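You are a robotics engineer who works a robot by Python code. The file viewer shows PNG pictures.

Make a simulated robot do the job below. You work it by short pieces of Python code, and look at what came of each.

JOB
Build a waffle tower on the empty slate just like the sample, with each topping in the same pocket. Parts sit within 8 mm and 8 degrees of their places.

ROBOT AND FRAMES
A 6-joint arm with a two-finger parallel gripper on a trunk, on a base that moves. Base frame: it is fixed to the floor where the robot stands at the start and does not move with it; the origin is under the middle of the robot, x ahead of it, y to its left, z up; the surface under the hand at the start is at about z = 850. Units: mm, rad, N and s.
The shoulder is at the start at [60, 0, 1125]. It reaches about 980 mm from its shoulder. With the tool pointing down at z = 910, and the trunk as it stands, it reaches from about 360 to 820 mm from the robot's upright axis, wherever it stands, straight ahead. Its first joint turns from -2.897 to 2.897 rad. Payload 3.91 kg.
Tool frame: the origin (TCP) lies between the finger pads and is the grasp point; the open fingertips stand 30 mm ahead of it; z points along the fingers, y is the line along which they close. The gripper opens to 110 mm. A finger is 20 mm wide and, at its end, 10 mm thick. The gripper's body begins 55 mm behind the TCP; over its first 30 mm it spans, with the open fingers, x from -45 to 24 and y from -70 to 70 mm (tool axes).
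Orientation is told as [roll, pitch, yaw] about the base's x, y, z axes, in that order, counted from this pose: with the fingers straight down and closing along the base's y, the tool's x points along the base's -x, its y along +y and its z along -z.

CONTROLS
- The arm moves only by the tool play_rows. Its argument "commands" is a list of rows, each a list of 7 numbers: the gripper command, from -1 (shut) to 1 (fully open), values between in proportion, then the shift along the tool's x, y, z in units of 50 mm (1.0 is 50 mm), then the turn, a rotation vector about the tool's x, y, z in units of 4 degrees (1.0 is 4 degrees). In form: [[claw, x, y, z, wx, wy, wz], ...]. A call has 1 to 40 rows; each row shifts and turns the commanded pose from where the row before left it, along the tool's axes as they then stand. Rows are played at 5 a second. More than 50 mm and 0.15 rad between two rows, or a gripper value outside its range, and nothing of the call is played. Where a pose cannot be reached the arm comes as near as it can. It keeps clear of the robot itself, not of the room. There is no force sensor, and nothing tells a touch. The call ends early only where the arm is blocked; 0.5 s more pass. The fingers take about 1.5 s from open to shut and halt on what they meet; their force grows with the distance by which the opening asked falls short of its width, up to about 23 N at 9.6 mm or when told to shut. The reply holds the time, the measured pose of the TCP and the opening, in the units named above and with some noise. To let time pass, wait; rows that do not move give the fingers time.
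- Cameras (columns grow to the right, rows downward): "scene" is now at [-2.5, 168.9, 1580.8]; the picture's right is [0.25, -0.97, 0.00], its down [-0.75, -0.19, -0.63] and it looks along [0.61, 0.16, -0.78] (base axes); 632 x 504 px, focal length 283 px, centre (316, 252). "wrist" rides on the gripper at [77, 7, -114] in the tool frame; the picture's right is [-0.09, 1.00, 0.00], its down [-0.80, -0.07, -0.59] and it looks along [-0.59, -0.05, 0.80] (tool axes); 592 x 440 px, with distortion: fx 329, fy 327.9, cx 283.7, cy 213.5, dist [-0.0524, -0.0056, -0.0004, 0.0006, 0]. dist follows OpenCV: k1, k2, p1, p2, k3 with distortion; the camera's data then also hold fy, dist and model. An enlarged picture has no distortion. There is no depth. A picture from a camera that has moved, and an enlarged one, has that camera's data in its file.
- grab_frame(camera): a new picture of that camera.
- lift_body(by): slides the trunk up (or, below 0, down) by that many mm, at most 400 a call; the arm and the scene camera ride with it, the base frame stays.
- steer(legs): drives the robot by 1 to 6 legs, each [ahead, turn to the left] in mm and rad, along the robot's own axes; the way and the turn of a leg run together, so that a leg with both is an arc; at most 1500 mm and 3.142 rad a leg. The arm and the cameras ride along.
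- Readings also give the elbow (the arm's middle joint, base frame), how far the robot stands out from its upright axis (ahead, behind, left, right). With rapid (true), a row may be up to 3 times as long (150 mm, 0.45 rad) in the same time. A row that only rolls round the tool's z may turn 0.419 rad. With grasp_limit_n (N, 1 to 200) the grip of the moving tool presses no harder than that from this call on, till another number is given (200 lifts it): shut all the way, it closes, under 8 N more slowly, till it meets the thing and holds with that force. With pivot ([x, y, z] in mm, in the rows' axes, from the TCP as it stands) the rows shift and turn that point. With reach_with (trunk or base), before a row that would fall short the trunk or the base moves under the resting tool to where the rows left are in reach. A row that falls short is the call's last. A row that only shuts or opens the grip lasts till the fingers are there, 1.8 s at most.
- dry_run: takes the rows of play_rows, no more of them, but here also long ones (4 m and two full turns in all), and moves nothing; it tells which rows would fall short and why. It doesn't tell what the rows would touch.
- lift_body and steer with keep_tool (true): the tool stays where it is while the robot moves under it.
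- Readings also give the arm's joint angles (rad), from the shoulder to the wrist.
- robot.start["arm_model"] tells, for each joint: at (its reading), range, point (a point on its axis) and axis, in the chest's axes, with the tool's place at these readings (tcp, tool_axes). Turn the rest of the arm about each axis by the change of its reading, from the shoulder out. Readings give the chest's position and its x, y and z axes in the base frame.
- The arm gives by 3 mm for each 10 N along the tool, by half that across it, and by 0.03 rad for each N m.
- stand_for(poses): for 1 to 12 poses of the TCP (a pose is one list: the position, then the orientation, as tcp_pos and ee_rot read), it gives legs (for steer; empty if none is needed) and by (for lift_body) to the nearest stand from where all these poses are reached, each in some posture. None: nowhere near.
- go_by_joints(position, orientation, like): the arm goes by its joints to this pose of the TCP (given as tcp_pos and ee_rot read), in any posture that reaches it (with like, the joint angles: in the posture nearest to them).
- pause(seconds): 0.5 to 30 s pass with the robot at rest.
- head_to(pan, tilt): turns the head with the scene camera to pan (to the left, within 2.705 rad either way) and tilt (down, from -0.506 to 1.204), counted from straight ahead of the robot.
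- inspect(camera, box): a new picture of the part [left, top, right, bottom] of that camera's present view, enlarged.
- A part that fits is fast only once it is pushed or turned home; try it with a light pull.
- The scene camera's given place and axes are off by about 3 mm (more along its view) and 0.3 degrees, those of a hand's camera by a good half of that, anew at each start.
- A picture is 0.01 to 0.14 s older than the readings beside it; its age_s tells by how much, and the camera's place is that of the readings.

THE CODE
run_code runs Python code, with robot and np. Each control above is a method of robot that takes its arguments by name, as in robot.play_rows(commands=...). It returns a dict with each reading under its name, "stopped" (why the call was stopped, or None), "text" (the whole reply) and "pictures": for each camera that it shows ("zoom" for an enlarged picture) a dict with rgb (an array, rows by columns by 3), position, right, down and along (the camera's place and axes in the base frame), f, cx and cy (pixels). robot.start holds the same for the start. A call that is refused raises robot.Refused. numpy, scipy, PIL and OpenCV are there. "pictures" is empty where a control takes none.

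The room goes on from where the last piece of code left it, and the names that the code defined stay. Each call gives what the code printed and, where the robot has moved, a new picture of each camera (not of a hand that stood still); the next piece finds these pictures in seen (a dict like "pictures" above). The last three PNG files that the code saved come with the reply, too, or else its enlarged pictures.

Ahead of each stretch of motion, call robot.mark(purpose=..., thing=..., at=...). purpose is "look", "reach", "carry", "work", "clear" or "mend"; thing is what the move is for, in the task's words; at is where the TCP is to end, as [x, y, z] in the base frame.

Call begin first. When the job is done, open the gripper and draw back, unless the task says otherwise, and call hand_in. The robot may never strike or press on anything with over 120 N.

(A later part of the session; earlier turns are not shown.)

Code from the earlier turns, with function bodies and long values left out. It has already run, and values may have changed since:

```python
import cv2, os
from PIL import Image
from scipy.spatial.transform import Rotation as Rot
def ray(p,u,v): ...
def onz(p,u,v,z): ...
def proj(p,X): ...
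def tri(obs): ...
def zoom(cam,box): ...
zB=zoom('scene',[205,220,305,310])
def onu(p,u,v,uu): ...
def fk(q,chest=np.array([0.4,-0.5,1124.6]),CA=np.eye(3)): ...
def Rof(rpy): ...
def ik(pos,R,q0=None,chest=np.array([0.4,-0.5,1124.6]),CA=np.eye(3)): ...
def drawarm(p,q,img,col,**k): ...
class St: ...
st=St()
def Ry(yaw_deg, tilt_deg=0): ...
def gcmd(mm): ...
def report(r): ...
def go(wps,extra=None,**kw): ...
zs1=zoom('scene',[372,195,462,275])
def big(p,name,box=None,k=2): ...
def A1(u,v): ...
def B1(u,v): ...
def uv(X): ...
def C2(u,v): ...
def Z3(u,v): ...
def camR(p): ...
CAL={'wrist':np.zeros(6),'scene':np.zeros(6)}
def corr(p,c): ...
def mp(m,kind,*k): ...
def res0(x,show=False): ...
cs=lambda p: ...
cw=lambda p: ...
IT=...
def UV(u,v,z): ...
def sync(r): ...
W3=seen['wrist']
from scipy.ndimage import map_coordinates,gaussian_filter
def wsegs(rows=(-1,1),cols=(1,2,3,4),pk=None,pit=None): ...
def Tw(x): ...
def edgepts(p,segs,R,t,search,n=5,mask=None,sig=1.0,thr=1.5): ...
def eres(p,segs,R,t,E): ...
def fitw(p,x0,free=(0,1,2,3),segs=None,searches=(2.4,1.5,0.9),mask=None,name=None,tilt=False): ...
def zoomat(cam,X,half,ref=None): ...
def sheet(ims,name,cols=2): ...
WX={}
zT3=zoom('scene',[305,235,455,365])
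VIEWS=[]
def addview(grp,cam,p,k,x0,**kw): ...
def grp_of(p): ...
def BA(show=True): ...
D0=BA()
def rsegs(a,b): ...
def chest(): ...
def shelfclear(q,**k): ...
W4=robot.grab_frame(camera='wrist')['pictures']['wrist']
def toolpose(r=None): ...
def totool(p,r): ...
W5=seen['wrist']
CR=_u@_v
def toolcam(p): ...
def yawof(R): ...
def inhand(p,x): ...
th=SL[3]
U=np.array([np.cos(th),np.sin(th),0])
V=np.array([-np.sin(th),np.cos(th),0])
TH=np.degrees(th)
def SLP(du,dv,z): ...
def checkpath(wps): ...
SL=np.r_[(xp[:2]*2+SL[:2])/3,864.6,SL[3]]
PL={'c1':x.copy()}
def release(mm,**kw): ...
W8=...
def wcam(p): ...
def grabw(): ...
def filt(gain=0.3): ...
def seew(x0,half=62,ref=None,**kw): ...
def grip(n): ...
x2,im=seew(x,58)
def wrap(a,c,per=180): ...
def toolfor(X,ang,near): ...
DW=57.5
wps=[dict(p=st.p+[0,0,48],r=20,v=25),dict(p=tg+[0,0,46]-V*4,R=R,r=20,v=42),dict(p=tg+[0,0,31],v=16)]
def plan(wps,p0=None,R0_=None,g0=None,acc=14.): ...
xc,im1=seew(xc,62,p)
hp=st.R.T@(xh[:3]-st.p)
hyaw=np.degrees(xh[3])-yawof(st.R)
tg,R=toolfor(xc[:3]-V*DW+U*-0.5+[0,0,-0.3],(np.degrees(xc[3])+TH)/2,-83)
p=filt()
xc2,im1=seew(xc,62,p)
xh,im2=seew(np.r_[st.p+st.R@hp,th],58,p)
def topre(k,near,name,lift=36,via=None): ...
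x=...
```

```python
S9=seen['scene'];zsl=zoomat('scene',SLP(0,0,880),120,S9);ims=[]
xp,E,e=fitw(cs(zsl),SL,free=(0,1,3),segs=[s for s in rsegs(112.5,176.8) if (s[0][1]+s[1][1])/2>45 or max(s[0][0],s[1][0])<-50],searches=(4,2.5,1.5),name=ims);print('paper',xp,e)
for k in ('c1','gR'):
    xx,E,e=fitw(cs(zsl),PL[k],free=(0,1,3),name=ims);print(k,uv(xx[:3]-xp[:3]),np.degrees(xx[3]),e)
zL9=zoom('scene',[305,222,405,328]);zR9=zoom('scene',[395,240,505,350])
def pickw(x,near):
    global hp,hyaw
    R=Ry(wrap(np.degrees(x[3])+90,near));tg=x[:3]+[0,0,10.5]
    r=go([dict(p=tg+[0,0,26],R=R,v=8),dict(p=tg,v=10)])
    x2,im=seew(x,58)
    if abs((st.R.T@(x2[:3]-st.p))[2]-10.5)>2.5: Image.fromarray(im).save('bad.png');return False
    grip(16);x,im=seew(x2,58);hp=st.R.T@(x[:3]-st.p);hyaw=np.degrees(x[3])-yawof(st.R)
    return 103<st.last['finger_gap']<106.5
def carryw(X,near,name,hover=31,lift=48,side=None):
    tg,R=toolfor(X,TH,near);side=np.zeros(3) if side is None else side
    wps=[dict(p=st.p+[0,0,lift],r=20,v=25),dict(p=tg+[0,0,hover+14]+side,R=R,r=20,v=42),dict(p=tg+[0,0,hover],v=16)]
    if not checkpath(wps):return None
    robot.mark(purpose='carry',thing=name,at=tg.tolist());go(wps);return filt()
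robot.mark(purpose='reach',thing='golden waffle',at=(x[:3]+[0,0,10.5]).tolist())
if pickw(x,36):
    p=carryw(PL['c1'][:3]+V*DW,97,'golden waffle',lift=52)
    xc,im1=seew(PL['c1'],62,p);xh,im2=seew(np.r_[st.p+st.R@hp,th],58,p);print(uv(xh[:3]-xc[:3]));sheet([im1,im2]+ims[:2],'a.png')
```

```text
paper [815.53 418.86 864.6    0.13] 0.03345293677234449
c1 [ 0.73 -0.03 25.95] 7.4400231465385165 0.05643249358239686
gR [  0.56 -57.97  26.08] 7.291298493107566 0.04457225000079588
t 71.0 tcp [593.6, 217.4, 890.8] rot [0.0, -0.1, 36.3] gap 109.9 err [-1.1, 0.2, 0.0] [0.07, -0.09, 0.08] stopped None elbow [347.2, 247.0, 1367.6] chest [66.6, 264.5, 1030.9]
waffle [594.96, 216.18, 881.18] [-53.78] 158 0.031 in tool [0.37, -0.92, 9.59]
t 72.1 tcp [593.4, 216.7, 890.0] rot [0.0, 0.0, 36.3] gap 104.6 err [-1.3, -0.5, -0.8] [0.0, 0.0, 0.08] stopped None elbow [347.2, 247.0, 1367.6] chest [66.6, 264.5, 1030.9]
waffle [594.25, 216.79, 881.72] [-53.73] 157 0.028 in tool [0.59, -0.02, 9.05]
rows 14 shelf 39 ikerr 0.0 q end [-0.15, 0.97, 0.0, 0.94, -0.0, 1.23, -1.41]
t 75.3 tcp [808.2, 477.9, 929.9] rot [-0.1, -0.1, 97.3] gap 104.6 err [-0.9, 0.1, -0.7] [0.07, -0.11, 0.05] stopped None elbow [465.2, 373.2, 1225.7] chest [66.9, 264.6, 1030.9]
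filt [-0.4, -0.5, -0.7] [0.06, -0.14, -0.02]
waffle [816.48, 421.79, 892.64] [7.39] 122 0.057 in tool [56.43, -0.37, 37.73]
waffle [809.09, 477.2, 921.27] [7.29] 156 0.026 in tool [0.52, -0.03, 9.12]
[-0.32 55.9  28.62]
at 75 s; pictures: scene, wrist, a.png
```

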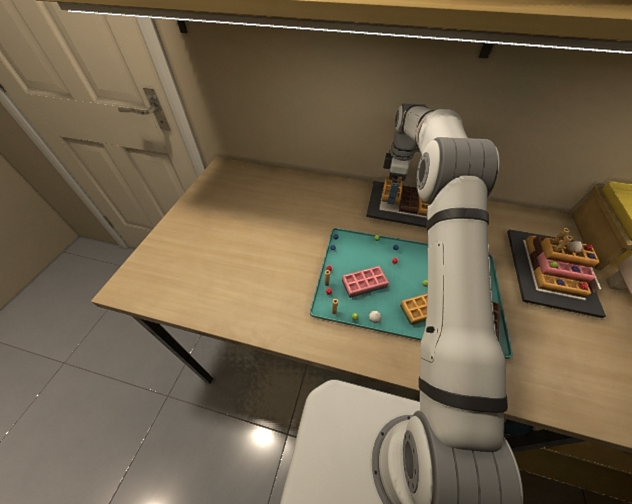

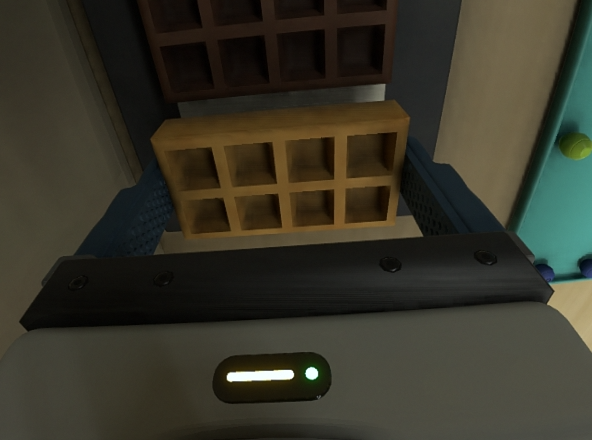

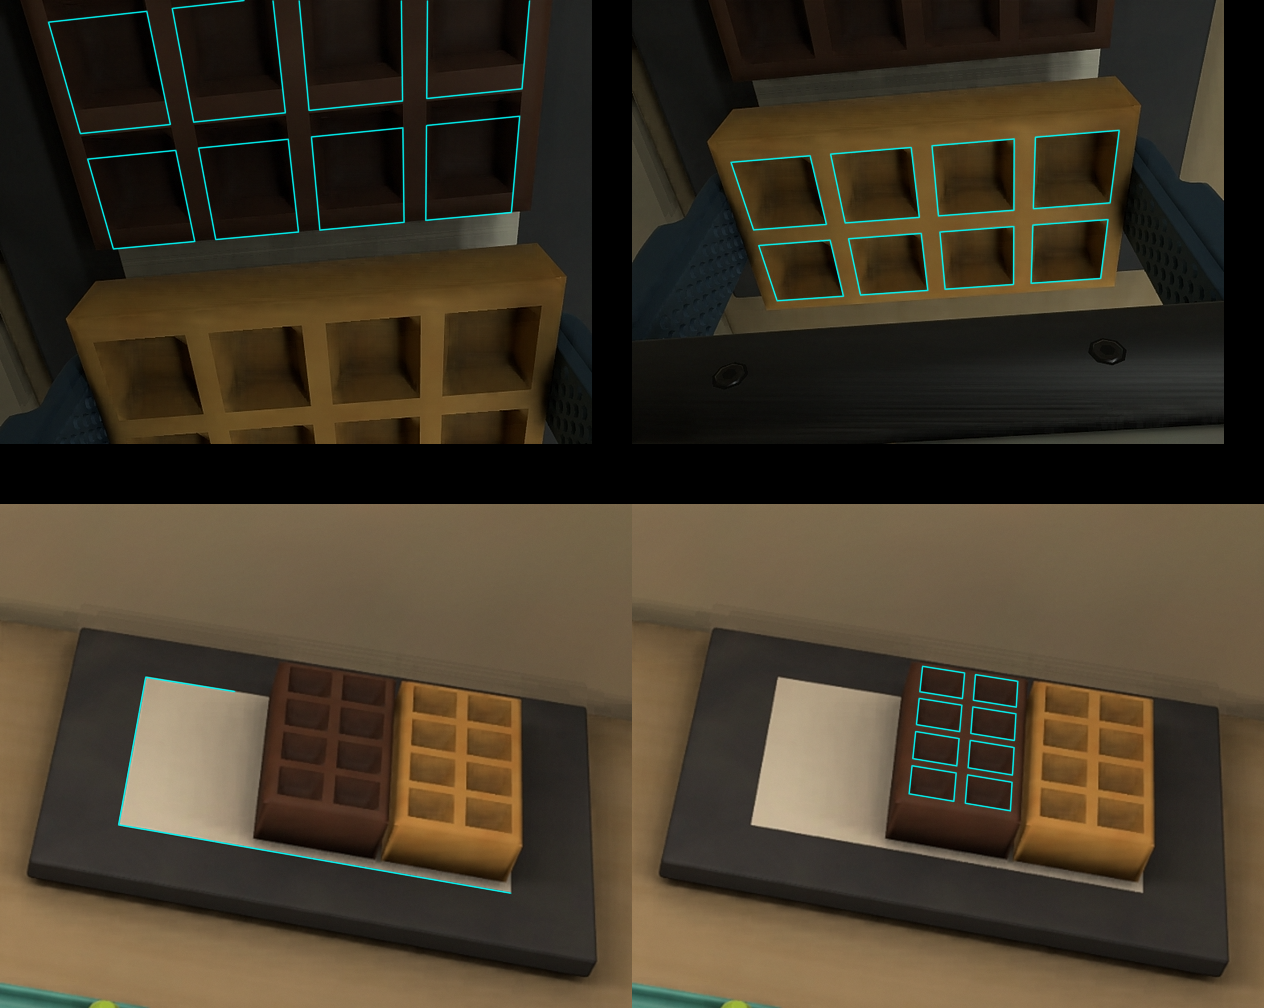

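```python
def score(p,segs,x):
    img=gaussian_filter(np.log(p['rgb'].astype(float)+12),(1.2,1.2,0));R,t=Tw(x);H_,W_=img.shape[:2];A=[];B=[]
    for a,b in segs:
        d=(b-a)/np.linalg.norm(b-a);n=np.array([-d[1],d[0],0])
        for f in (.25,.5,.75):
            m=a+(b-a)*f;A.append(R@(m+n*.7)+t);B.append(R@(m-n*.7)+t)
    A=proj(p,A);B=proj(p,B);ok=(A[:,0]>2)&(A[:,0]<W_-3)&(A[:,1]>2)&(A[:,1]<H_-3)
    g=np.stack([map_coordinates(img[...,c],[A[ok,1],A[ok,0]],order=1)-map_coordinates(img[...,c],[B[ok,1],B[ok,0]],order=1) for c in range(3)],1)
    return float(np.mean(np.minimum(np.linalg.norm(g,axis=1),0.25)))
def seew(x0,half=62,ref=None,multi=False,**kw):
    ref=wcam(ref or grabw());z=wcam(zoomat('wrist',x0[:3],half,ref));cands=[]
    for d in ([(0,0),(3,0),(-3,0),(0,3),(0,-3)] if multi else [(0,0)]):
        ims=[];y=np.array(x0,float);y[:3]+=Tw(x0)[0]@[d[0],d[1],0];x,E,e=fitw(z,y,name=ims,**kw);cands.append((score(z,kw.get('segs') or wsegs(),x),x,E,e,ims[0]))
    if multi:print([(round(c[0],3),c[1][:3].round(1).tolist()) for c in cands])
    sc,x,E,e,im=max(cands,key=lambda c:c[0])
    print('waffle',x[:3].round(2).tolist(),np.degrees(x[3:]).round(2).tolist(),len(E),round(e,3),'sc',round(sc,3),'in tool',(st.R.T@(x[:3]-st.p)).round(2).tolist());return x,im
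xc,im1=seew(PL['c1'],62,p,multi=True);print(uv(xh[:3]-xc[:3]),uv(xc[:3]-PL['c1'][:3]));Image.fromarray(im1).save('a.png')
```

```text
[(0.215, [816.5, 421.7, 892.7]), (0.179, [821.0, 423.4, 888.8]), (0.161, [811.6, 421.6, 891.2]), (0.207, [816.4, 422.3, 892.6]), (0.249, [817.1, 417.3, 892.7])]
waffle [817.06, 417.33, 892.69] [7.39] 130 0.029 sc 0.249 in tool [60.92, -0.38, 37.68]
[-0.33 60.4  28.58] [ 0.2  -2.95  2.14]
at 75 s; pictures: a.png
```

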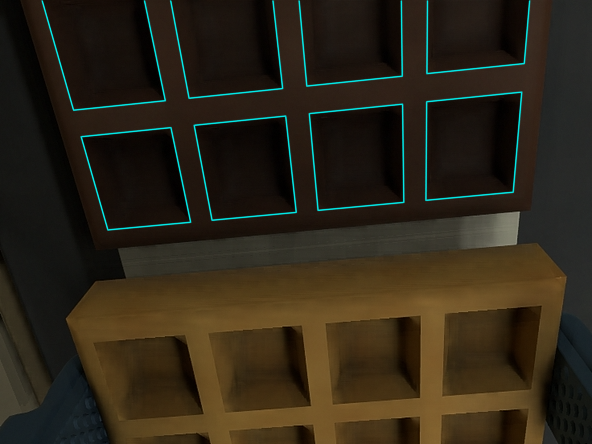

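```python
def setdown(X,ang,near,xh,name,hover=26,side=None):
    global hp,hyaw
    hp=st.R.T@(xh[:3]-st.p);hyaw=np.degrees(xh[3])-yawof(st.R);side=np.zeros(3) if side is None else side
    tg,R=toolfor(X,ang,near);h=min(hover,st.p[2]-tg[2]-4)
    robot.mark(purpose='carry',thing=name,at=tg.tolist())
    go([dict(p=tg+[0,0,h]+side,R=R,v=6),dict(p=tg+[0,0,5],v=9),dict(p=tg,v=5)]);return filt()
p=setdown(xc[:3]+V*DW-U*0.3+[0,0,-0.3],(np.degrees(xc[3])+TH)/2,97,xh,'golden waffle',side=V*0.6)
xc2,im1=seew(xc,62,p,multi=True);xh,im2=seew(np.r_[st.p+st.R@hp,th],58,p);print(uv(xh[:3]-xc2[:3]));sheet([im1,im2],'a.png')
```

```text
t 76.7 tcp [809.8, 475.7, 900.9] rot [-0.1, -0.1, 97.3] gap 104.6 err [0.4, 0.9, -0.6] [0.07, -0.11, 0.01] stopped None elbow [468.8, 375.0, 1216.9] chest [66.8, 264.6, 1030.9]
filt [-0.3, 1.5, -0.2] [0.06, -0.11, -0.05]
[(0.25, [817.1, 417.1, 891.8]), (0.219, [822.2, 417.8, 891.7]), (0.203, [812.1, 416.5, 891.8]), (0.214, [816.6, 421.4, 891.8]), (0.17, [817.5, 414.2, 891.8])]
waffle [817.15, 417.12, 891.82] [7.43] 142 0.022 sc 0.25 in tool [58.69, -0.43, 9.61]
waffle [809.41, 474.77, 892.33] [7.31] 157 0.026 sc 0.24 in tool [0.53, -0.03, 9.11]
[-0.38 58.16  0.51]
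at 77 s; pictures: scene, wrist, a.png
```

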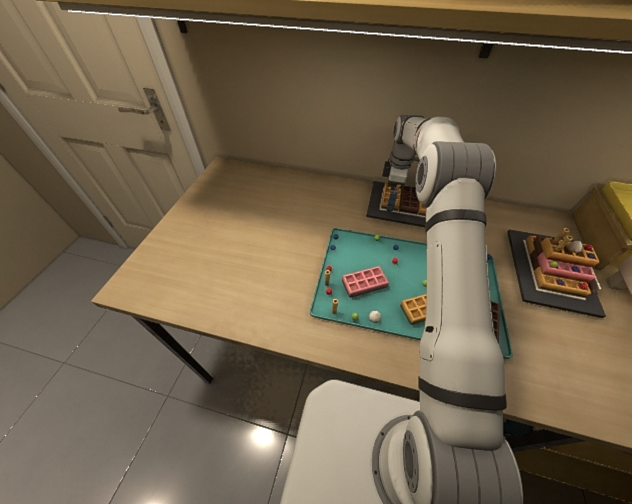

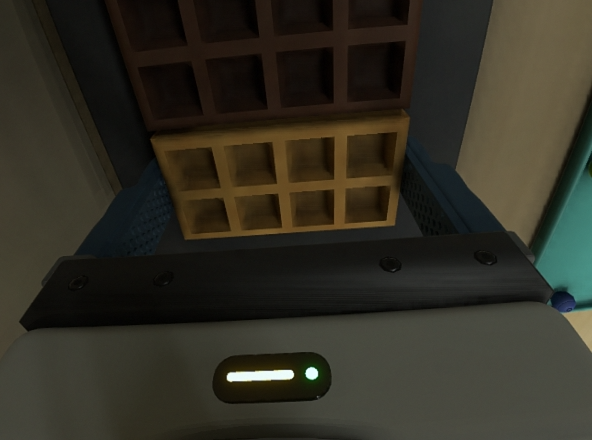

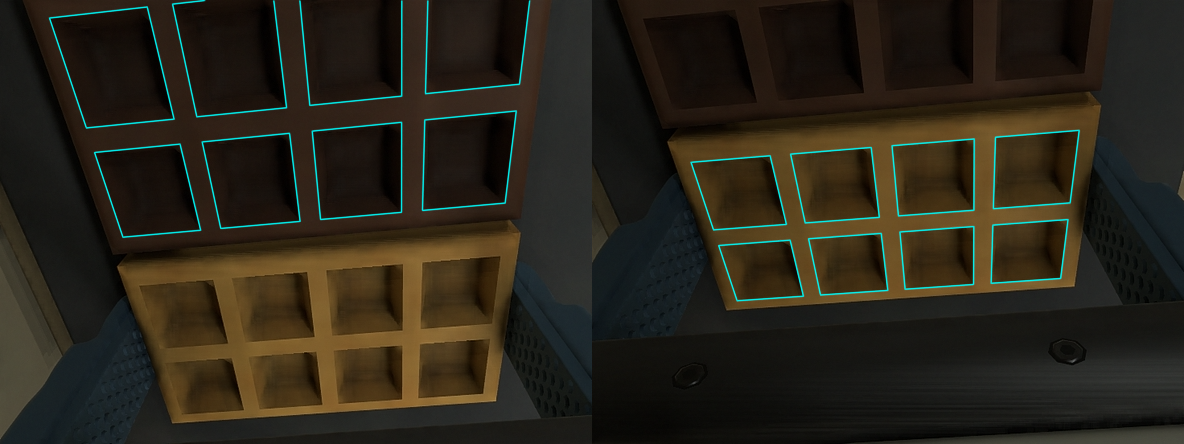

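```python
PL['gL']=xh.copy();PL['gL'][:3]=xh[:3]-xc2[:3]
cen=np.array([816.6,418.9,891.0]);PL['gL'][:3]+=cen;PL['gR'][:3]+=cen-PL['c1'][:3];PL['c1'][:3]=cen
for k in PL:PL[k][2]=891.0
CT=np.array([76.3,6.35,-114.1])
def segm(p,kind):
    hsv=cv2.cvtColor(cv2.GaussianBlur(p['rgb'],(0,0),1.0),cv2.COLOR_RGB2HSV).astype(int);h,s,v=hsv[...,0],hsv[...,1],hsv[...,2]
    if kind=='b': m=(h>=104)&(h<=135)&(s>60)
    if kind=='r': m=((h>=165)|(h<=5))&(s>140)
    if kind=='g': m=(h>=28)&(h<=55)&(s>90)
    if kind=='c': m=(s<75)&(v>70)
    if kind=='s': m=(h>=10)&(h<=28)&(s>90)
    return m.astype('uint8')
def blob(p,X,kind,rad=14,show=None):
    m=segm(p,kind);c=proj(p,X)[0];d=np.linalg.norm(X-p['position']);rp=rad*p['f']/((X-p['position'])@p['along'])
    roi=np.zeros_like(m);cv2.circle(roi,(int(c[0]),int(c[1])),int(rp*1.15),1,-1);m=m*roi
    m=cv2.morphologyEx(m,cv2.MORPH_OPEN,np.ones((3,3),'uint8'))
    cs_,_=cv2.findContours(m,cv2.RETR_EXTERNAL,cv2.CHAIN_APPROX_NONE)
    if not cs_:return None
    C=max(cs_,key=cv2.contourArea);Hh=cv2.convexHull(C)[:,0].astype(float)
    D=np.array([ray(p,u,v) for u,v in Hh]);a=(X-p['position'])/d;e1=np.cross(a,[0,0,1]);e1/=np.linalg.norm(e1);e2=np.cross(e1,a)
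    Q=np.stack([D@e1/(D@a),D@e2/(D@a)],1)*d;M=cv2.moments(Q.astype('float32'));cc=np.array([M['m10'],M['m01']])/M['m00']
    dirn=a*d+e1*cc[0]+e2*cc[1];dirn/=np.linalg.norm(dirn);px=d/p['f']
    if show is not None:
        im=p['rgb'].copy();cv2.polylines(im,[Hh.astype('int32')],True,(255,255,0),1);show.append(im)
    return dirn,np.ptp(Q,axis=0)+px
def tri2(L):
    A=np.zeros((3,3));b=np.zeros(3)
    for o,d in L:M=np.eye(3)-np.outer(d,d);A+=M;b+=M@o
    X=np.linalg.solve(A,b);return X,[round(float(np.linalg.norm(np.cross(X-o,d))),1) for o,d in L]
BP={}
for k,(p,u,v) in IT.items():
    if k[0] not in 'brg':continue
    X=onz(corr(p,CAL['scene']+D0['g']['S0']),u,v,863);L=[];sz=[]
    for nm,q in [('S0',corr(p,CAL['scene']+D0['g']['S0'])),('L9',cs(zL9)),('R9',cs(zR9)),('W3',corr(W3,CAL['wrist']+D0['g']['W3'])),('W4',cw(W4)),('W5',cw(W5)),('W8',cw(W8))]:
        c=proj(q,X)[0];H_,W_=q['rgb'].shape[:2]
        if not(25<c[0]<W_-25 and 25<c[1]<(H_-25 if nm[0]!='W' else 175)):continue
        if nm[0]=='W' and c[1]>120 and (120<c[0]<225 or 335<c[0]<470):continue
        b=blob(q,X,k[0])
        if b is not None and b[1].min()>13:L.append((q['position'],b[0]));sz.append((nm,b[1].round(1).tolist()))
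    if len(L)>1:
        Y,e=tri2(L);print(k,Y,e,sz)
    BP[k]=np.mean([o+d*(863-o[2])/d[2] for o,d in L],0)
cal=lambda p:corr(p,CAL['scene' if p is zs1 else 'wrist']+D0['g'][grp_of(p)])
for n,obs,top in [('blue1 top',[A1(488,904),B1(241,512),Z3(323,303)],1),('blue2 top',[A1(668,686),B1(338,739)],2),('grape top',[A1(366,640),B1(438,565)],2),('blue1 c',[A1(478,934),B1(244,490)],1),('stick far',[A1(436,146),C2(479,822)],3)]:
    X,e=tri([(cal(p),u,v) for p,u,v in obs]);print(n,X,np.round(e,1),'over rim',round(X[2]-864.2-26.1*top,1))
for n,obs in [('s1',[(corr(zB,CAL['scene']),150,228),(cs(zT3),741-632,723-504)]),('s2',[(corr(zB,CAL['scene']),172,352),(cs(zT3),767-632,830-504)])]:print(n,tri(obs))
sheet([zL9['rgb'],zR9['rgb']],'a.png')
```

```text
b1 [584.86 590.14 863.57] [0.4, 0.3, 0.2] [('S0', [15.1, 15.2]), ('L9', [15.1, 15.1]), ('W3', [15.4, 16.2])]
b2 [544.45 584.69 861.07] [0.8, 0.5, 0.5] [('S0', [15.4, 15.7]), ('L9', [14.7, 15.3]), ('W8', [15.7, 15.7])]
b3 [610.57 416.29 863.69] [0.3, 0.1, 0.1, 0.1] [('S0', [14.8, 14.9]), ('L9', [15.2, 15.1]), ('R9', [15.2, 15.0]), ('W3', [15.3, 15.0])]
b4 [672.09 171.48 864.52] [0.0, 0.0] [('S0', [16.0, 15.3]), ('R9', [16.9, 15.8])]
b5 [454.73 230.01 864.05] [0.2, 0.2] [('S0', [15.5, 14.9]), ('R9', [16.1, 15.5])]
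b6 [416.85 224.34 863.82] [0.2, 0.2] [('S0', [15.1, 15.3]), ('R9', [15.9, 15.7])]
r1 [467.32 567.05 865.99] [0.6, 0.6] [('S0', [15.0, 17.9]), ('L9', [14.9, 14.8])]
r2 [399.91 542.94 865.24] [0.2, 0.2] [('S0', [15.0, 18.3]), ('L9', [14.7, 16.8])]
r3 [560.82 409.06 864.79] [0.3, 0.2, 0.3, 0.2, 0.7, 0.6] [('S0', [14.3, 16.7]), ('L9', [14.8, 17.9]), ('R9', [14.8, 17.6]), ('W3', [14.7, 15.2]), ('W4', [15.2, 16.0]), ('W5', [14.9, 16.4])]
gr1 [626.18 475.58 864.55] [0.5, 0.4, 0.2] [('S0', [16.6, 18.7]), ('L9', [16.6, 17.4]), ('W5', [16.1, 18.6])]
gr2 [518.8  319.1  864.11] [0.1, 0.6, 0.6] [('S0', [15.6, 17.4]), ('R9', [16.7, 17.6]), ('W4', [16.1, 16.6])]
gr3 [358.48 460.6  865.7 ] [0.2, 0.2] [('S0', [16.1, 17.6]), ('L9', [16.4, 17.2])]
blue1 top [628.36  14.62 895.6 ] [0.1 0.1 0.1] over rim 5.3
blue2 top [660.15  -6.69 921.65] [0.1 0.1] over rim 5.2
grape top [653.64  43.45 925.94] [0.2 0.2] over rim 9.5
blue1 c [628.63  14.12 887.89] [0.2 0.2] over rim -2.4
stick far [707.32  49.62 987.04] [0. 0.] over rim 44.5
s1 (array([424.54, 556.88, 910.85]), [0.32582475883210515, 0.32582475883209755])
s2 (array([355.7 , 512.13, 910.03]), [0.10808437419632201, 0.10808437419642099])
at 77 s; pictures: a.png
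```

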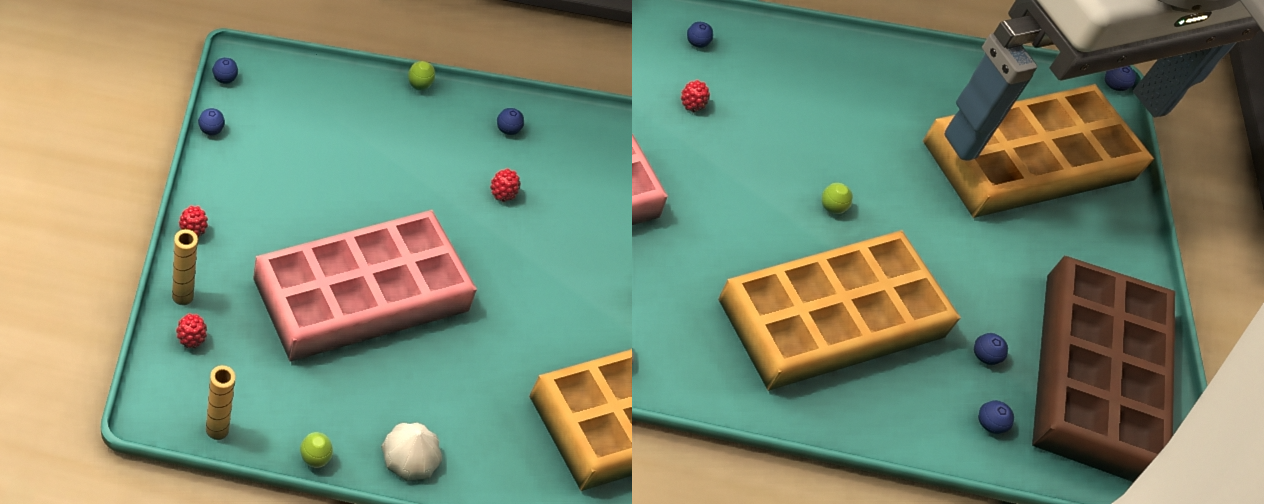

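```python
z8=[v[2] for v in VIEWS if v[0]=='W8'][0]
def intool(p):
    q=dict(p);q['position']=CT.copy();q['right'],q['down'],q['along']=CR.T;return corr(q,CAL['wrist'])
q=intool(z8);im=np.clip((z8['rgb']/255.)**0.6*255,0,255).astype('uint8');im=cv2.resize(im,None,fx=2,fy=2,interpolation=cv2.INTER_CUBIC)
for sy in (-1,1):
    P=proj(q,[[10,sy*53.95,0],[10,sy*53.95,30],[-10,sy*53.95,30],[-10,sy*53.95,0]])*2+0.5
    cv2.polylines(im,[(P*16).astype('int32')],False,(255,255,0),1,cv2.LINE_AA,4)
    P=proj(q,[[10,sy*53.95,30],[10,sy*63.95,30],[10,sy*63.95,10]])*2+0.5
    cv2.polylines(im,[(P*16).astype('int32')],False,(255,0,0),1,cv2.LINE_AA,4)
Image.fromarray(np.hstack([im[380:880,0:300],im[330:830,884:1184]])).resize((1200,1000),Image.LANCZOS).save('a.png')
for k in BP:print(k,uv(BP[k]).round(1))
for nm,p,pts in [('left',cs(zL9),[(207,42),(160,222),(106,432)]),('far',cs(zL9),[(230,32),(420,57),(620,83)])]:
    print(nm,[uv(onz(p,u,v,859)).round(1).tolist() for u,v in pts])
```

```text
b1 [655.3 511.6 863. ]
b2 [612.8 510.5 863. ]
b3 [658.9 335.6 863. ]
b4 [689.8  84.5 863. ]
b5 [480.8 170.4 863. ]
b6 [442.4 169.6 863. ]
r1 [537.5 504.2 863. ]
r2 [466.8 488.5 863. ]
r3 [609.1 334.9 863. ]
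r4 [684.8 150.1 863. ]
gr1 [682.8 392.9 863. ]
gr2 [555.6 250.7 863. ]
gr3 [415.3 411.9 863. ]
left [[679.4, 527.7, 859.0], [534.5, 522.2, 859.0], [399.5, 516.7, 859.0]]
far [[691.8, 515.4, 859.0], [701.3, 394.5, 859.0], [711.2, 271.4, 859.0]]
at 77 s; pictures: a.png
```

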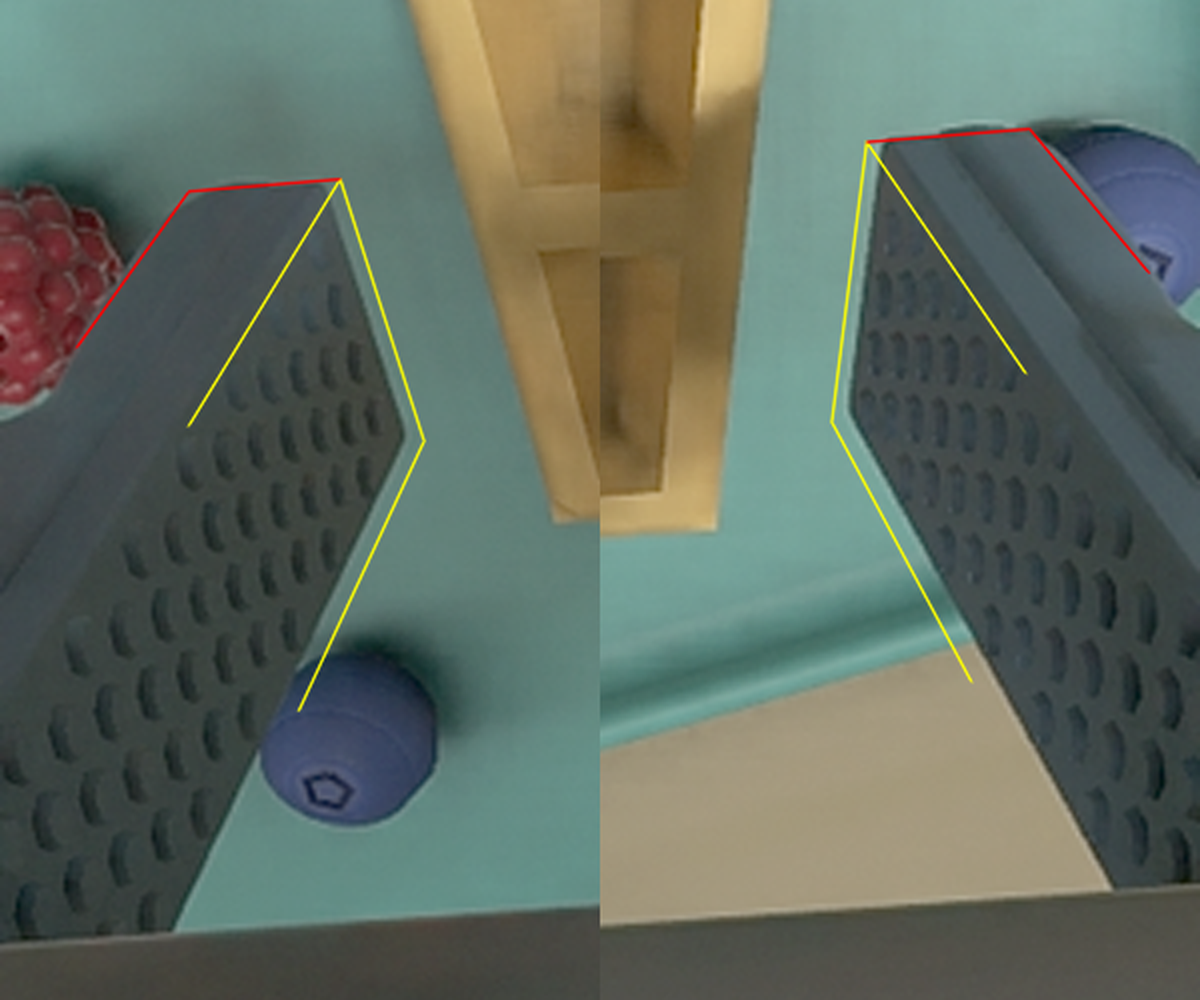

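```python
ZF=855.0
BC={'b':7.6,'g':9.3,'r':9.5}   # centre over the berry's foot
TIP={'b':4.4,'g':6.0,'r':6.0}  # fingertips over the floor when gripping
def seeb(X,kind,ref=None,zc=None,half=22,rad=13):
    ref=wcam(ref or grabw());z=wcam(zoomat('wrist',X,half,ref));ims=[];b=blob(z,np.array(X,float),kind,rad=rad,show=ims)
    if b is None: print('no blob');return None,z['rgb']
    o=z['position'];zc=X[2] if zc is None else zc;Y=o+b[0]*(zc-o[2])/b[0][2]
    print('berry',Y.round(2).tolist(),'size',b[1].round(1).tolist(),'in tool',(st.R.T@(Y-st.p)).round(2).tolist());return Y,ims[0]
def tob(k,yaw,name,lift,off=(0,0),slow=0,op=28,hz=914):
    X=BP[k].copy();X[2]=ZF+BC[k[0]];R=Ry(yaw);tg=np.array([X[0],X[1],hz])+U*off[0]+V*off[1]
    d=st.p-tg;d[2]=0;d/=np.linalg.norm(d)
    wps=([dict(p=st.p+[0,0,slow],v=10)] if slow else [])+[dict(p=st.p+[0,0,lift],r=10,v=18),dict(p=tg+d*12+[0,0,16],R=R,g=gcmd(op),r=25),dict(p=tg,v=18)]
    if not checkpath(wps):return None,None
    robot.mark(purpose='reach',thing=name,at=[tg[0],tg[1],ZF+TIP[k[0]]+30])
    go(wps);p=filt();print('expected',X);return seeb(X,k[0],p)
robot.mark(purpose='clear',thing='golden waffle',at=(st.p+[0,0,35]).tolist())
release(110)
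if st.last['finger_gap']>108.5:
    Y,im=tob('b1',TH+90,'blueberry',44,off=(0,-2),slow=22)
    zf=zoom('wrist',[220,110,340,220]);gap10=st.last['finger_gap']
    sheet([im,zf['rgb']],'a.png')
```

```text
t 77.2 tcp [810.1, 475.7, 900.4] rot [-0.1, -0.1, 97.3] gap 110.0 err [0.8, 0.4, -1.0] [0.05, -0.07, 0.03] stopped None elbow [468.8, 375.0, 1216.9] chest [66.8, 264.6, 1030.9]
rows 13 shelf 51 ikerr 0.0 q end [-0.47, 0.6, 0.0, 1.7, -0.0, 0.84, -1.1]
t 80.3 tcp [585.9, 589.2, 914.7] rot [0.1, -0.1, 97.1] gap 35.4 err [0.4, 0.7, 0.7] [0.05, 0.06, -0.21] stopped None elbow [340.5, 415.0, 1337.8] chest [66.6, 264.3, 1030.9]
filt [0.0, 0.6, 0.6] [-0.03, 0.08, -0.22]
expected [585.23 590.44 862.6 ]
berry [588.72, 588.42, 862.6] size [15.9, 16.8] in tool [0.61, -3.2, 51.57]
at 80 s; pictures: scene, wrist, a.png
```

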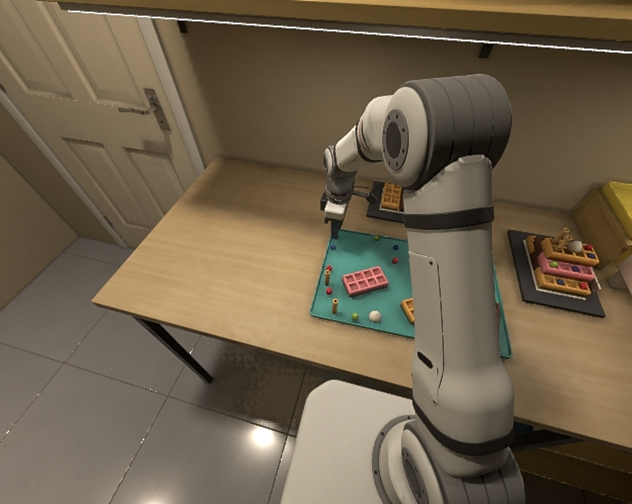

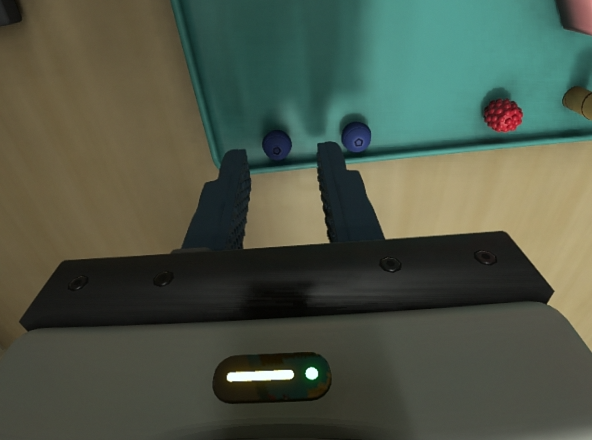

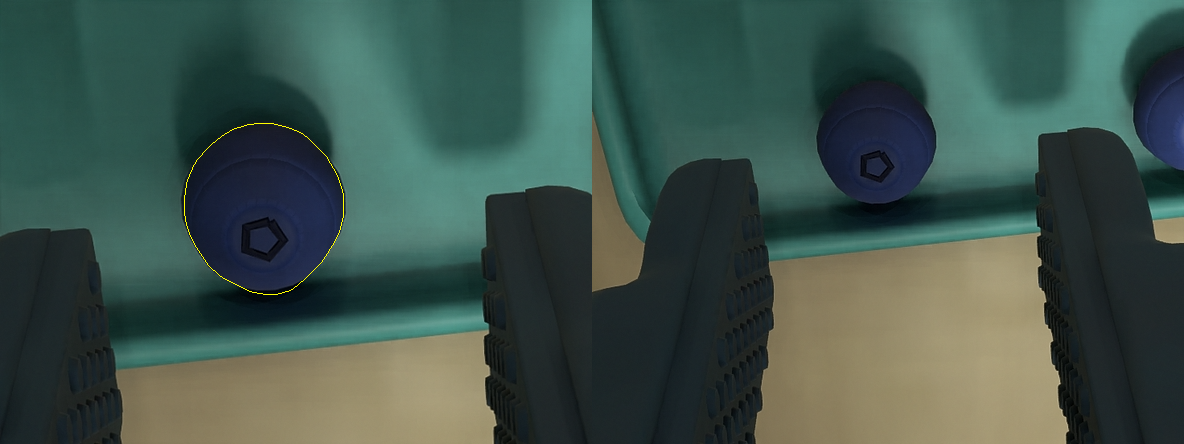

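```python
p=grabw()
for k in ('b1','b2','r1'):
    X=BP[k].copy();X[2]=ZF+BC[k[0]];Y_,_=seeb(X,k[0],p);print(k,uv(Y_-X))
print(toolcam(p)[0],st.p,st.last['tcp_pos'],fk(st.last['joint angles'],**chest())[1])
q=intool(zf);im=np.clip((zf['rgb']/255.)**0.6*255,0,255).astype('uint8');im=cv2.resize(im,None,fx=2,fy=2,interpolation=cv2.INTER_CUBIC)
for sy in (-1,1):
    P=proj(q,[[10,sy*(gap10/2+1.1),10],[10,sy*(gap10/2+1.1),30],[-10,sy*(gap10/2+1.1),30],[-10,sy*(gap10/2+1.1),10]])*2+0.5
    cv2.polylines(im,[(P*16).astype('int32')],False,(255,255,0),1,cv2.LINE_AA,4)
Image.fromarray(im).save('a.png')
```

```text
berry [588.71, 588.44, 862.6] size [15.9, 17.0] in tool [0.59, -3.2, 51.57]
b1 [ 3.2  -2.43  0.  ]
berry [546.3, 581.91, 862.6] size [16.2, 16.5] in tool [1.75, 39.7, 51.59]
b2 [ 2.79 -2.4   0.  ]
berry [470.84, 565.59, 864.5] size [16.4, 18.4] in tool [8.48, 116.61, 49.73]
r1 [ 1.16 -2.73  0.  ]
[584.44 588.8  914.47] [585.49 588.63 914.18] [585.9, 589.2, 914.7] [584.39 590.04 912.66]
at 80 s; pictures: a.png
```

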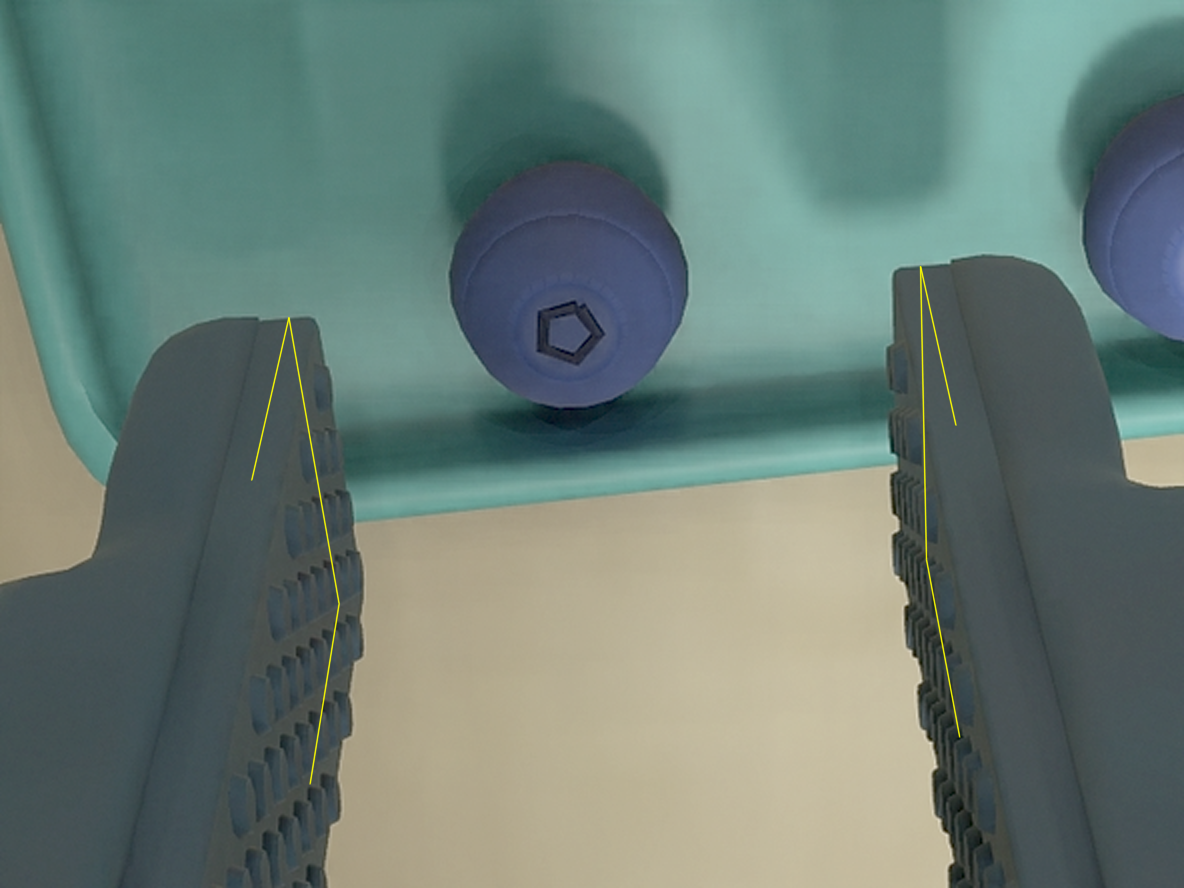

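```python
z4=[v[2] for v in VIEWS if v[0]=='W4'][0]
def crop(p,c,h=40,k=7):
    im=np.clip((p['rgb']/255.)**0.55*255,0,255).astype('uint8');M=np.array([[k,0,(h-c[0])*k],[0,k,(h-c[1])*k]],float)
    o=cv2.warpAffine(im,M,(2*h*k,2*h*k),flags=cv2.INTER_CUBIC);cv2.drawMarker(o,(h*k,h*k),(255,255,0),cv2.MARKER_CROSS,14,1);return o
ims=[]
for p_,g in ((z8,107.9),(z4,80.2)):
    q=intool(p_)
    for sy in (-1,1):
        c=proj(q,[10,sy*g/2,30])[0];ims.append(crop(p_,c));d=(np.array([10,sy*g/2,30])-q['position'])@q['along'];print(g,sy,'px per mm',7*q['f']/d)
sheet(ims,'a.png')
```

```text
107.9 -1 px per mm 27.128406025566573
107.9 1 px per mm 28.062770725925493
80.2 -1 px per mm 28.49957102682618
80.2 1 px per mm 29.22595726666217
at 80 s; pictures: a.png
```

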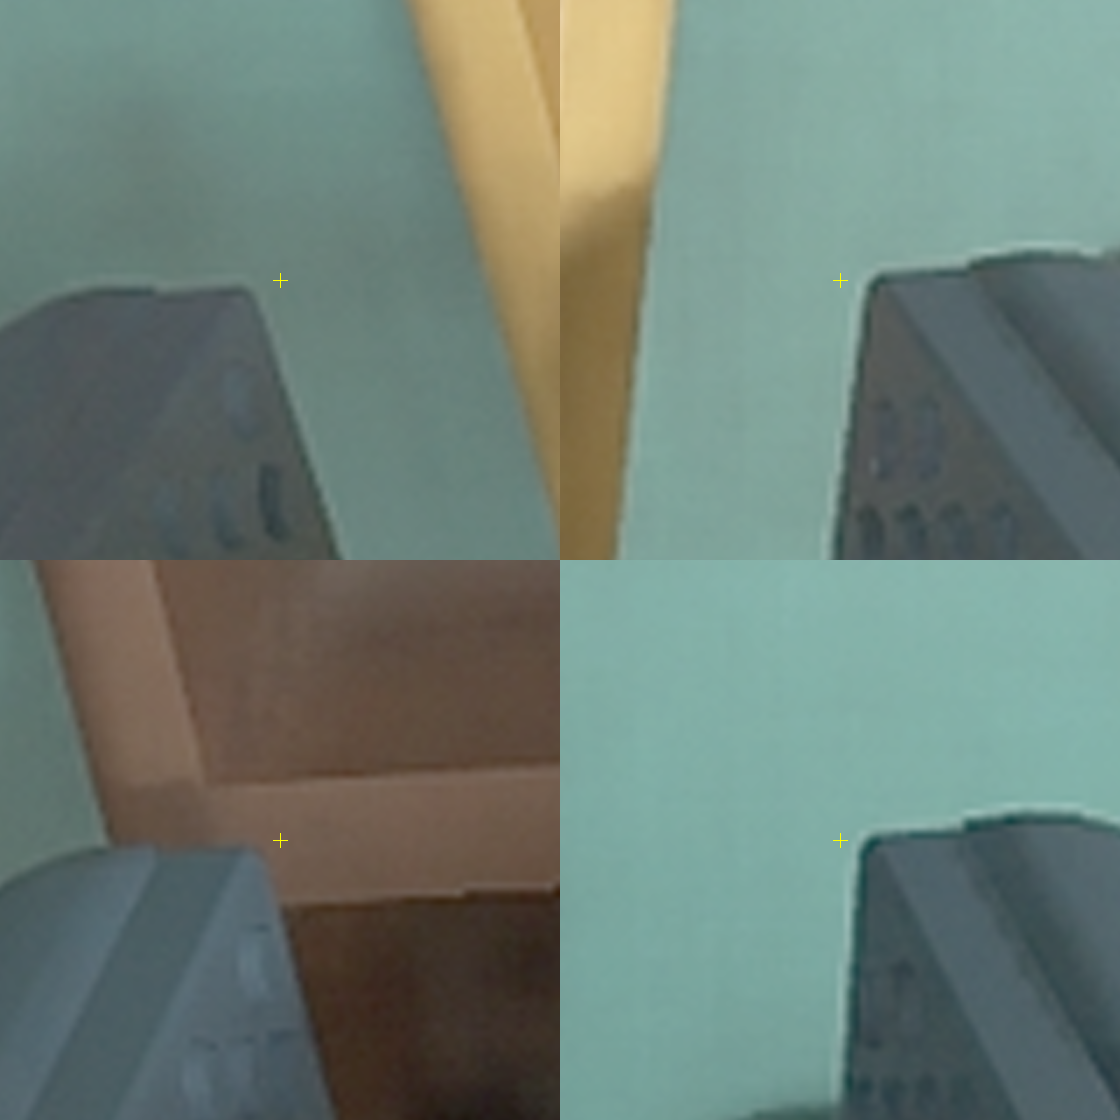

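```python
TIPZ=28.3
Y,im=seeb(np.r_[Y[:2],ZF+BC['b']],'b')
tg=np.array([Y[0],Y[1],ZF+TIP['b']+TIPZ])-V*1.5
robot.mark(purpose='reach',thing='blueberry',at=tg.tolist())
go([dict(p=tg+[0,0,16],v=8),dict(p=tg,v=7)]);p=filt()
Y2,im=seeb(Y,'b',p)
zf=zoom('wrist',[220,110,340,220]);g=st.last['finger_gap'];q=intool(zf);ims=[]
for sy in (-1,1):
    c=proj(q,[10,sy*g/2,30])[0];ims.append(crop(zf,c));d=(np.array([10,sy*g/2,30])-q['position'])@q['along'];print(g,sy,'px per mm',7*q['f']/d)
sheet(ims+[im,zf['rgb']],'a.png')
```

```text
berry [588.73, 588.42, 862.6] size [16.0, 16.7] in tool [0.61, -3.22, 51.57]
t 81.9 tcp [587.4, 585.4, 887.6] rot [0.2, 0.1, 97.1] gap 27.7 err [-1.5, -1.5, -0.1] [-0.07, 0.14, -0.15] stopped None elbow [348.2, 425.0, 1330.4] chest [66.7, 264.5, 1030.9]
filt [-1.7, -1.5, -0.4] [-0.05, 0.05, -0.15]
berry [588.68, 589.81, 862.6] size [15.6, 16.8] in tool [-3.28, -0.71, 24.99]
27.7 -1 px per mm 58.776346083104755
27.7 1 px per mm 59.289478317192
at 82 s; pictures: scene, wrist, a.png
```

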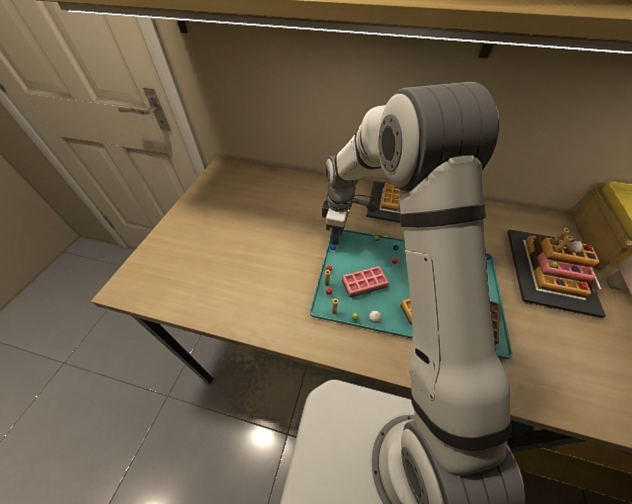

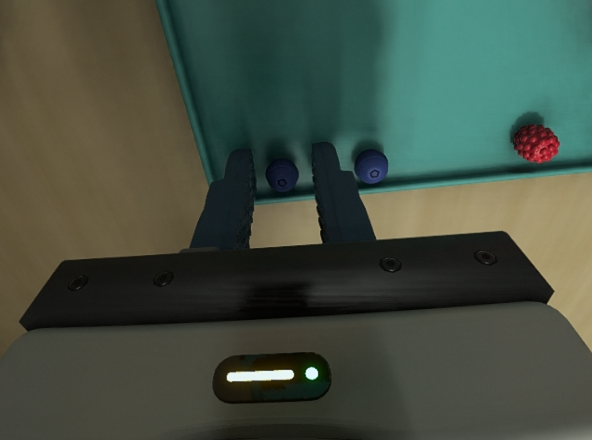

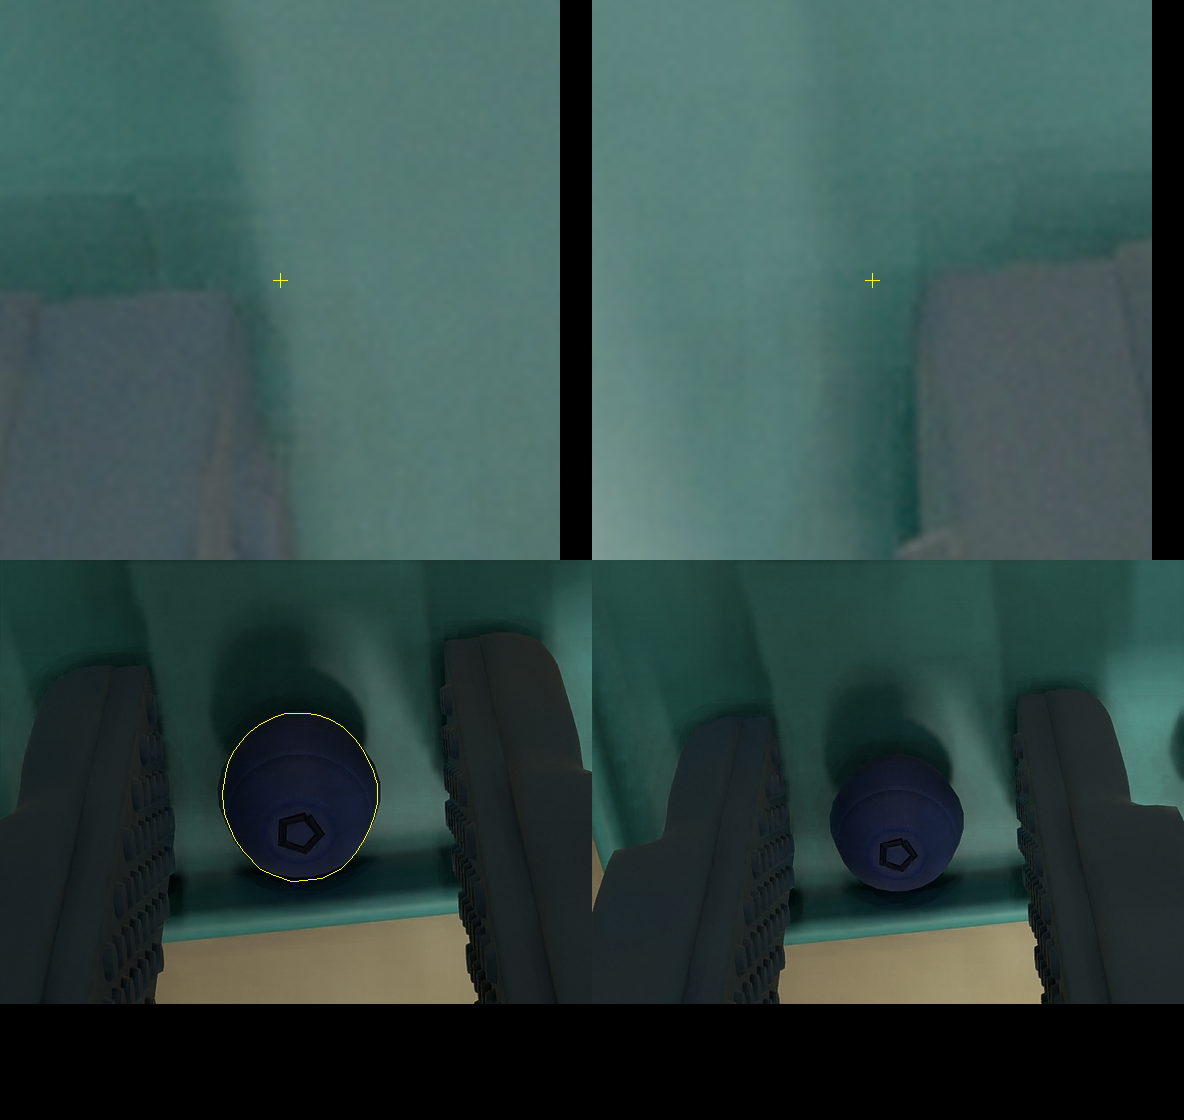

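```python
TIPZ=29.3
def pocket(x,row,col):
    R,t=Tw(x);return R@np.array([(2.5-col)*25,row*12.5,0])+t   # col 1 is farthest from the robot, row +1 is left
def gripb(Y,kind,n=8):
    global hb
    grip(n);Y3,im=seeb(Y,kind);hb=st.R.T@(Y3-st.p);hb[1]=0;return im
def carryb(x,row,col,yaw,name,top,hov=14,lift=None):
    R=Ry(yaw);P=pocket(x,row,col);tg=P-R@[hb[0],hb[1],0]+[0,0,TIPZ+1.2];zt=max(top+TIPZ+20,tg[2]+hov+10)
    d=tg-st.p;d[2]=0;D=np.linalg.norm(d);d/=D
    wps=[dict(p=[st.p[0],st.p[1],lift or st.p[2]+40],r=20,v=22),dict(p=np.r_[(tg-d*90)[:2],zt],R=R,r=40),dict(p=np.r_[tg[:2],zt],r=12,v=30),dict(p=tg+[0,0,hov],v=12)]
    if not checkpath(wps):return None
    robot.mark(purpose='carry',thing=name,at=tg.tolist());go(wps);return filt()
def nofinger(p):
    q=intool(p);g=st.last['finger_gap']/2
    Hs=[cv2.convexHull(proj(q,[[x,s*y,z] for x in (-11,11) for y,z in ((0,36),(g+11,31),(g+17,8),(g+22,-40),(0,-40))]).astype('float32')) for s in (-1,1)]
    Hs.append(cv2.convexHull(proj(q,[[x,y,-55] for x in (24,-10) for y in (-80,80)]).astype('float32')))
    return lambda u:all(cv2.pointPolygonTest(h,(float(u[0]),float(u[1])),True)<-4 for h in Hs)
def seetower(x0,ref,half=62,skip=(),rows=(-1,1),multi=True):
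    segs=[s for r_ in rows for c in (1,2,3,4) if (r_,c) not in skip for s in wsegs(rows=(r_,),cols=(5-c,))]
    z=wcam(zoomat('wrist',x0[:3],half,wcam(ref)));mk=nofinger(z);cands=[]
    for d in ([(0,0),(2.5,0),(-2.5,0),(0,2.5),(0,-2.5)] if multi else [(0,0)]):
        ims=[];y=np.array(x0,float);y[:3]+=Tw(x0)[0]@[d[0],d[1],0];x,E,e=fitw(z,y,segs=segs,mask=mk,name=ims,free=(0,1,2,3));cands.append((score(z,segs,x),x,E,e,ims[0]))
    sc,x,E,e,im=max(cands,key=lambda c:c[0]);print('tower',(x[:3]-x0[:3]).round(2).tolist(),round(np.degrees(x[3]),2),len(E),round(e,3),round(sc,3));return x,im
im0=gripb(Y2,'b')
if 13<st.last['finger_gap']<17.5:
    p=carryb(PL['gL'],1,2,TH+90,'blueberry',891)
    xt,im=seetower(PL['gL'],p);Yh,im2=seeb(st.p+st.R@hb,'b',p);print('berry-pocket',uv(Yh-pocket(xt,1,2)));sheet([im,im2],'a.png')
```

```text
t 83.4 tcp [587.6, 586.4, 888.3] rot [0.2, 0.1, 97.1] gap 14.9 err [-0.8, -0.1, 0.7] [-0.06, 0.12, -0.1] stopped None elbow [349.9, 423.5, 1327.2] chest [66.7, 264.5, 1030.9]
berry [587.88, 589.49, 862.6] size [15.6, 16.3] in tool [-3.06, 0.13, 24.99]
rows 12 shelf 51 ikerr 0.0 q end [-0.16, 1.02, 0.0, 0.83, -0.0, 1.29, -1.4]
t 86.4 tcp [821.0, 487.9, 934.0] rot [0.2, 0.1, 97.1] gap 14.9 err [0.9, 0.4, -1.5] [-0.08, 0.16, -0.21] stopped None elbow [473.5, 381.8, 1206.3] chest [66.8, 264.6, 1030.9]
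filt [0.8, -0.4, -1.2] [-0.08, 0.19, -0.19]
tower [-0.15, -0.82, 1.22] 7.42 118 0.031 0.216
berry [820.17, 490.35, 910.15] size [15.5, 16.3] in tool [-2.97, -0.28, 24.99]
berry-pocket [ 0.75  0.52 17.93]
at 86 s; pictures: scene, wrist, a.png
```

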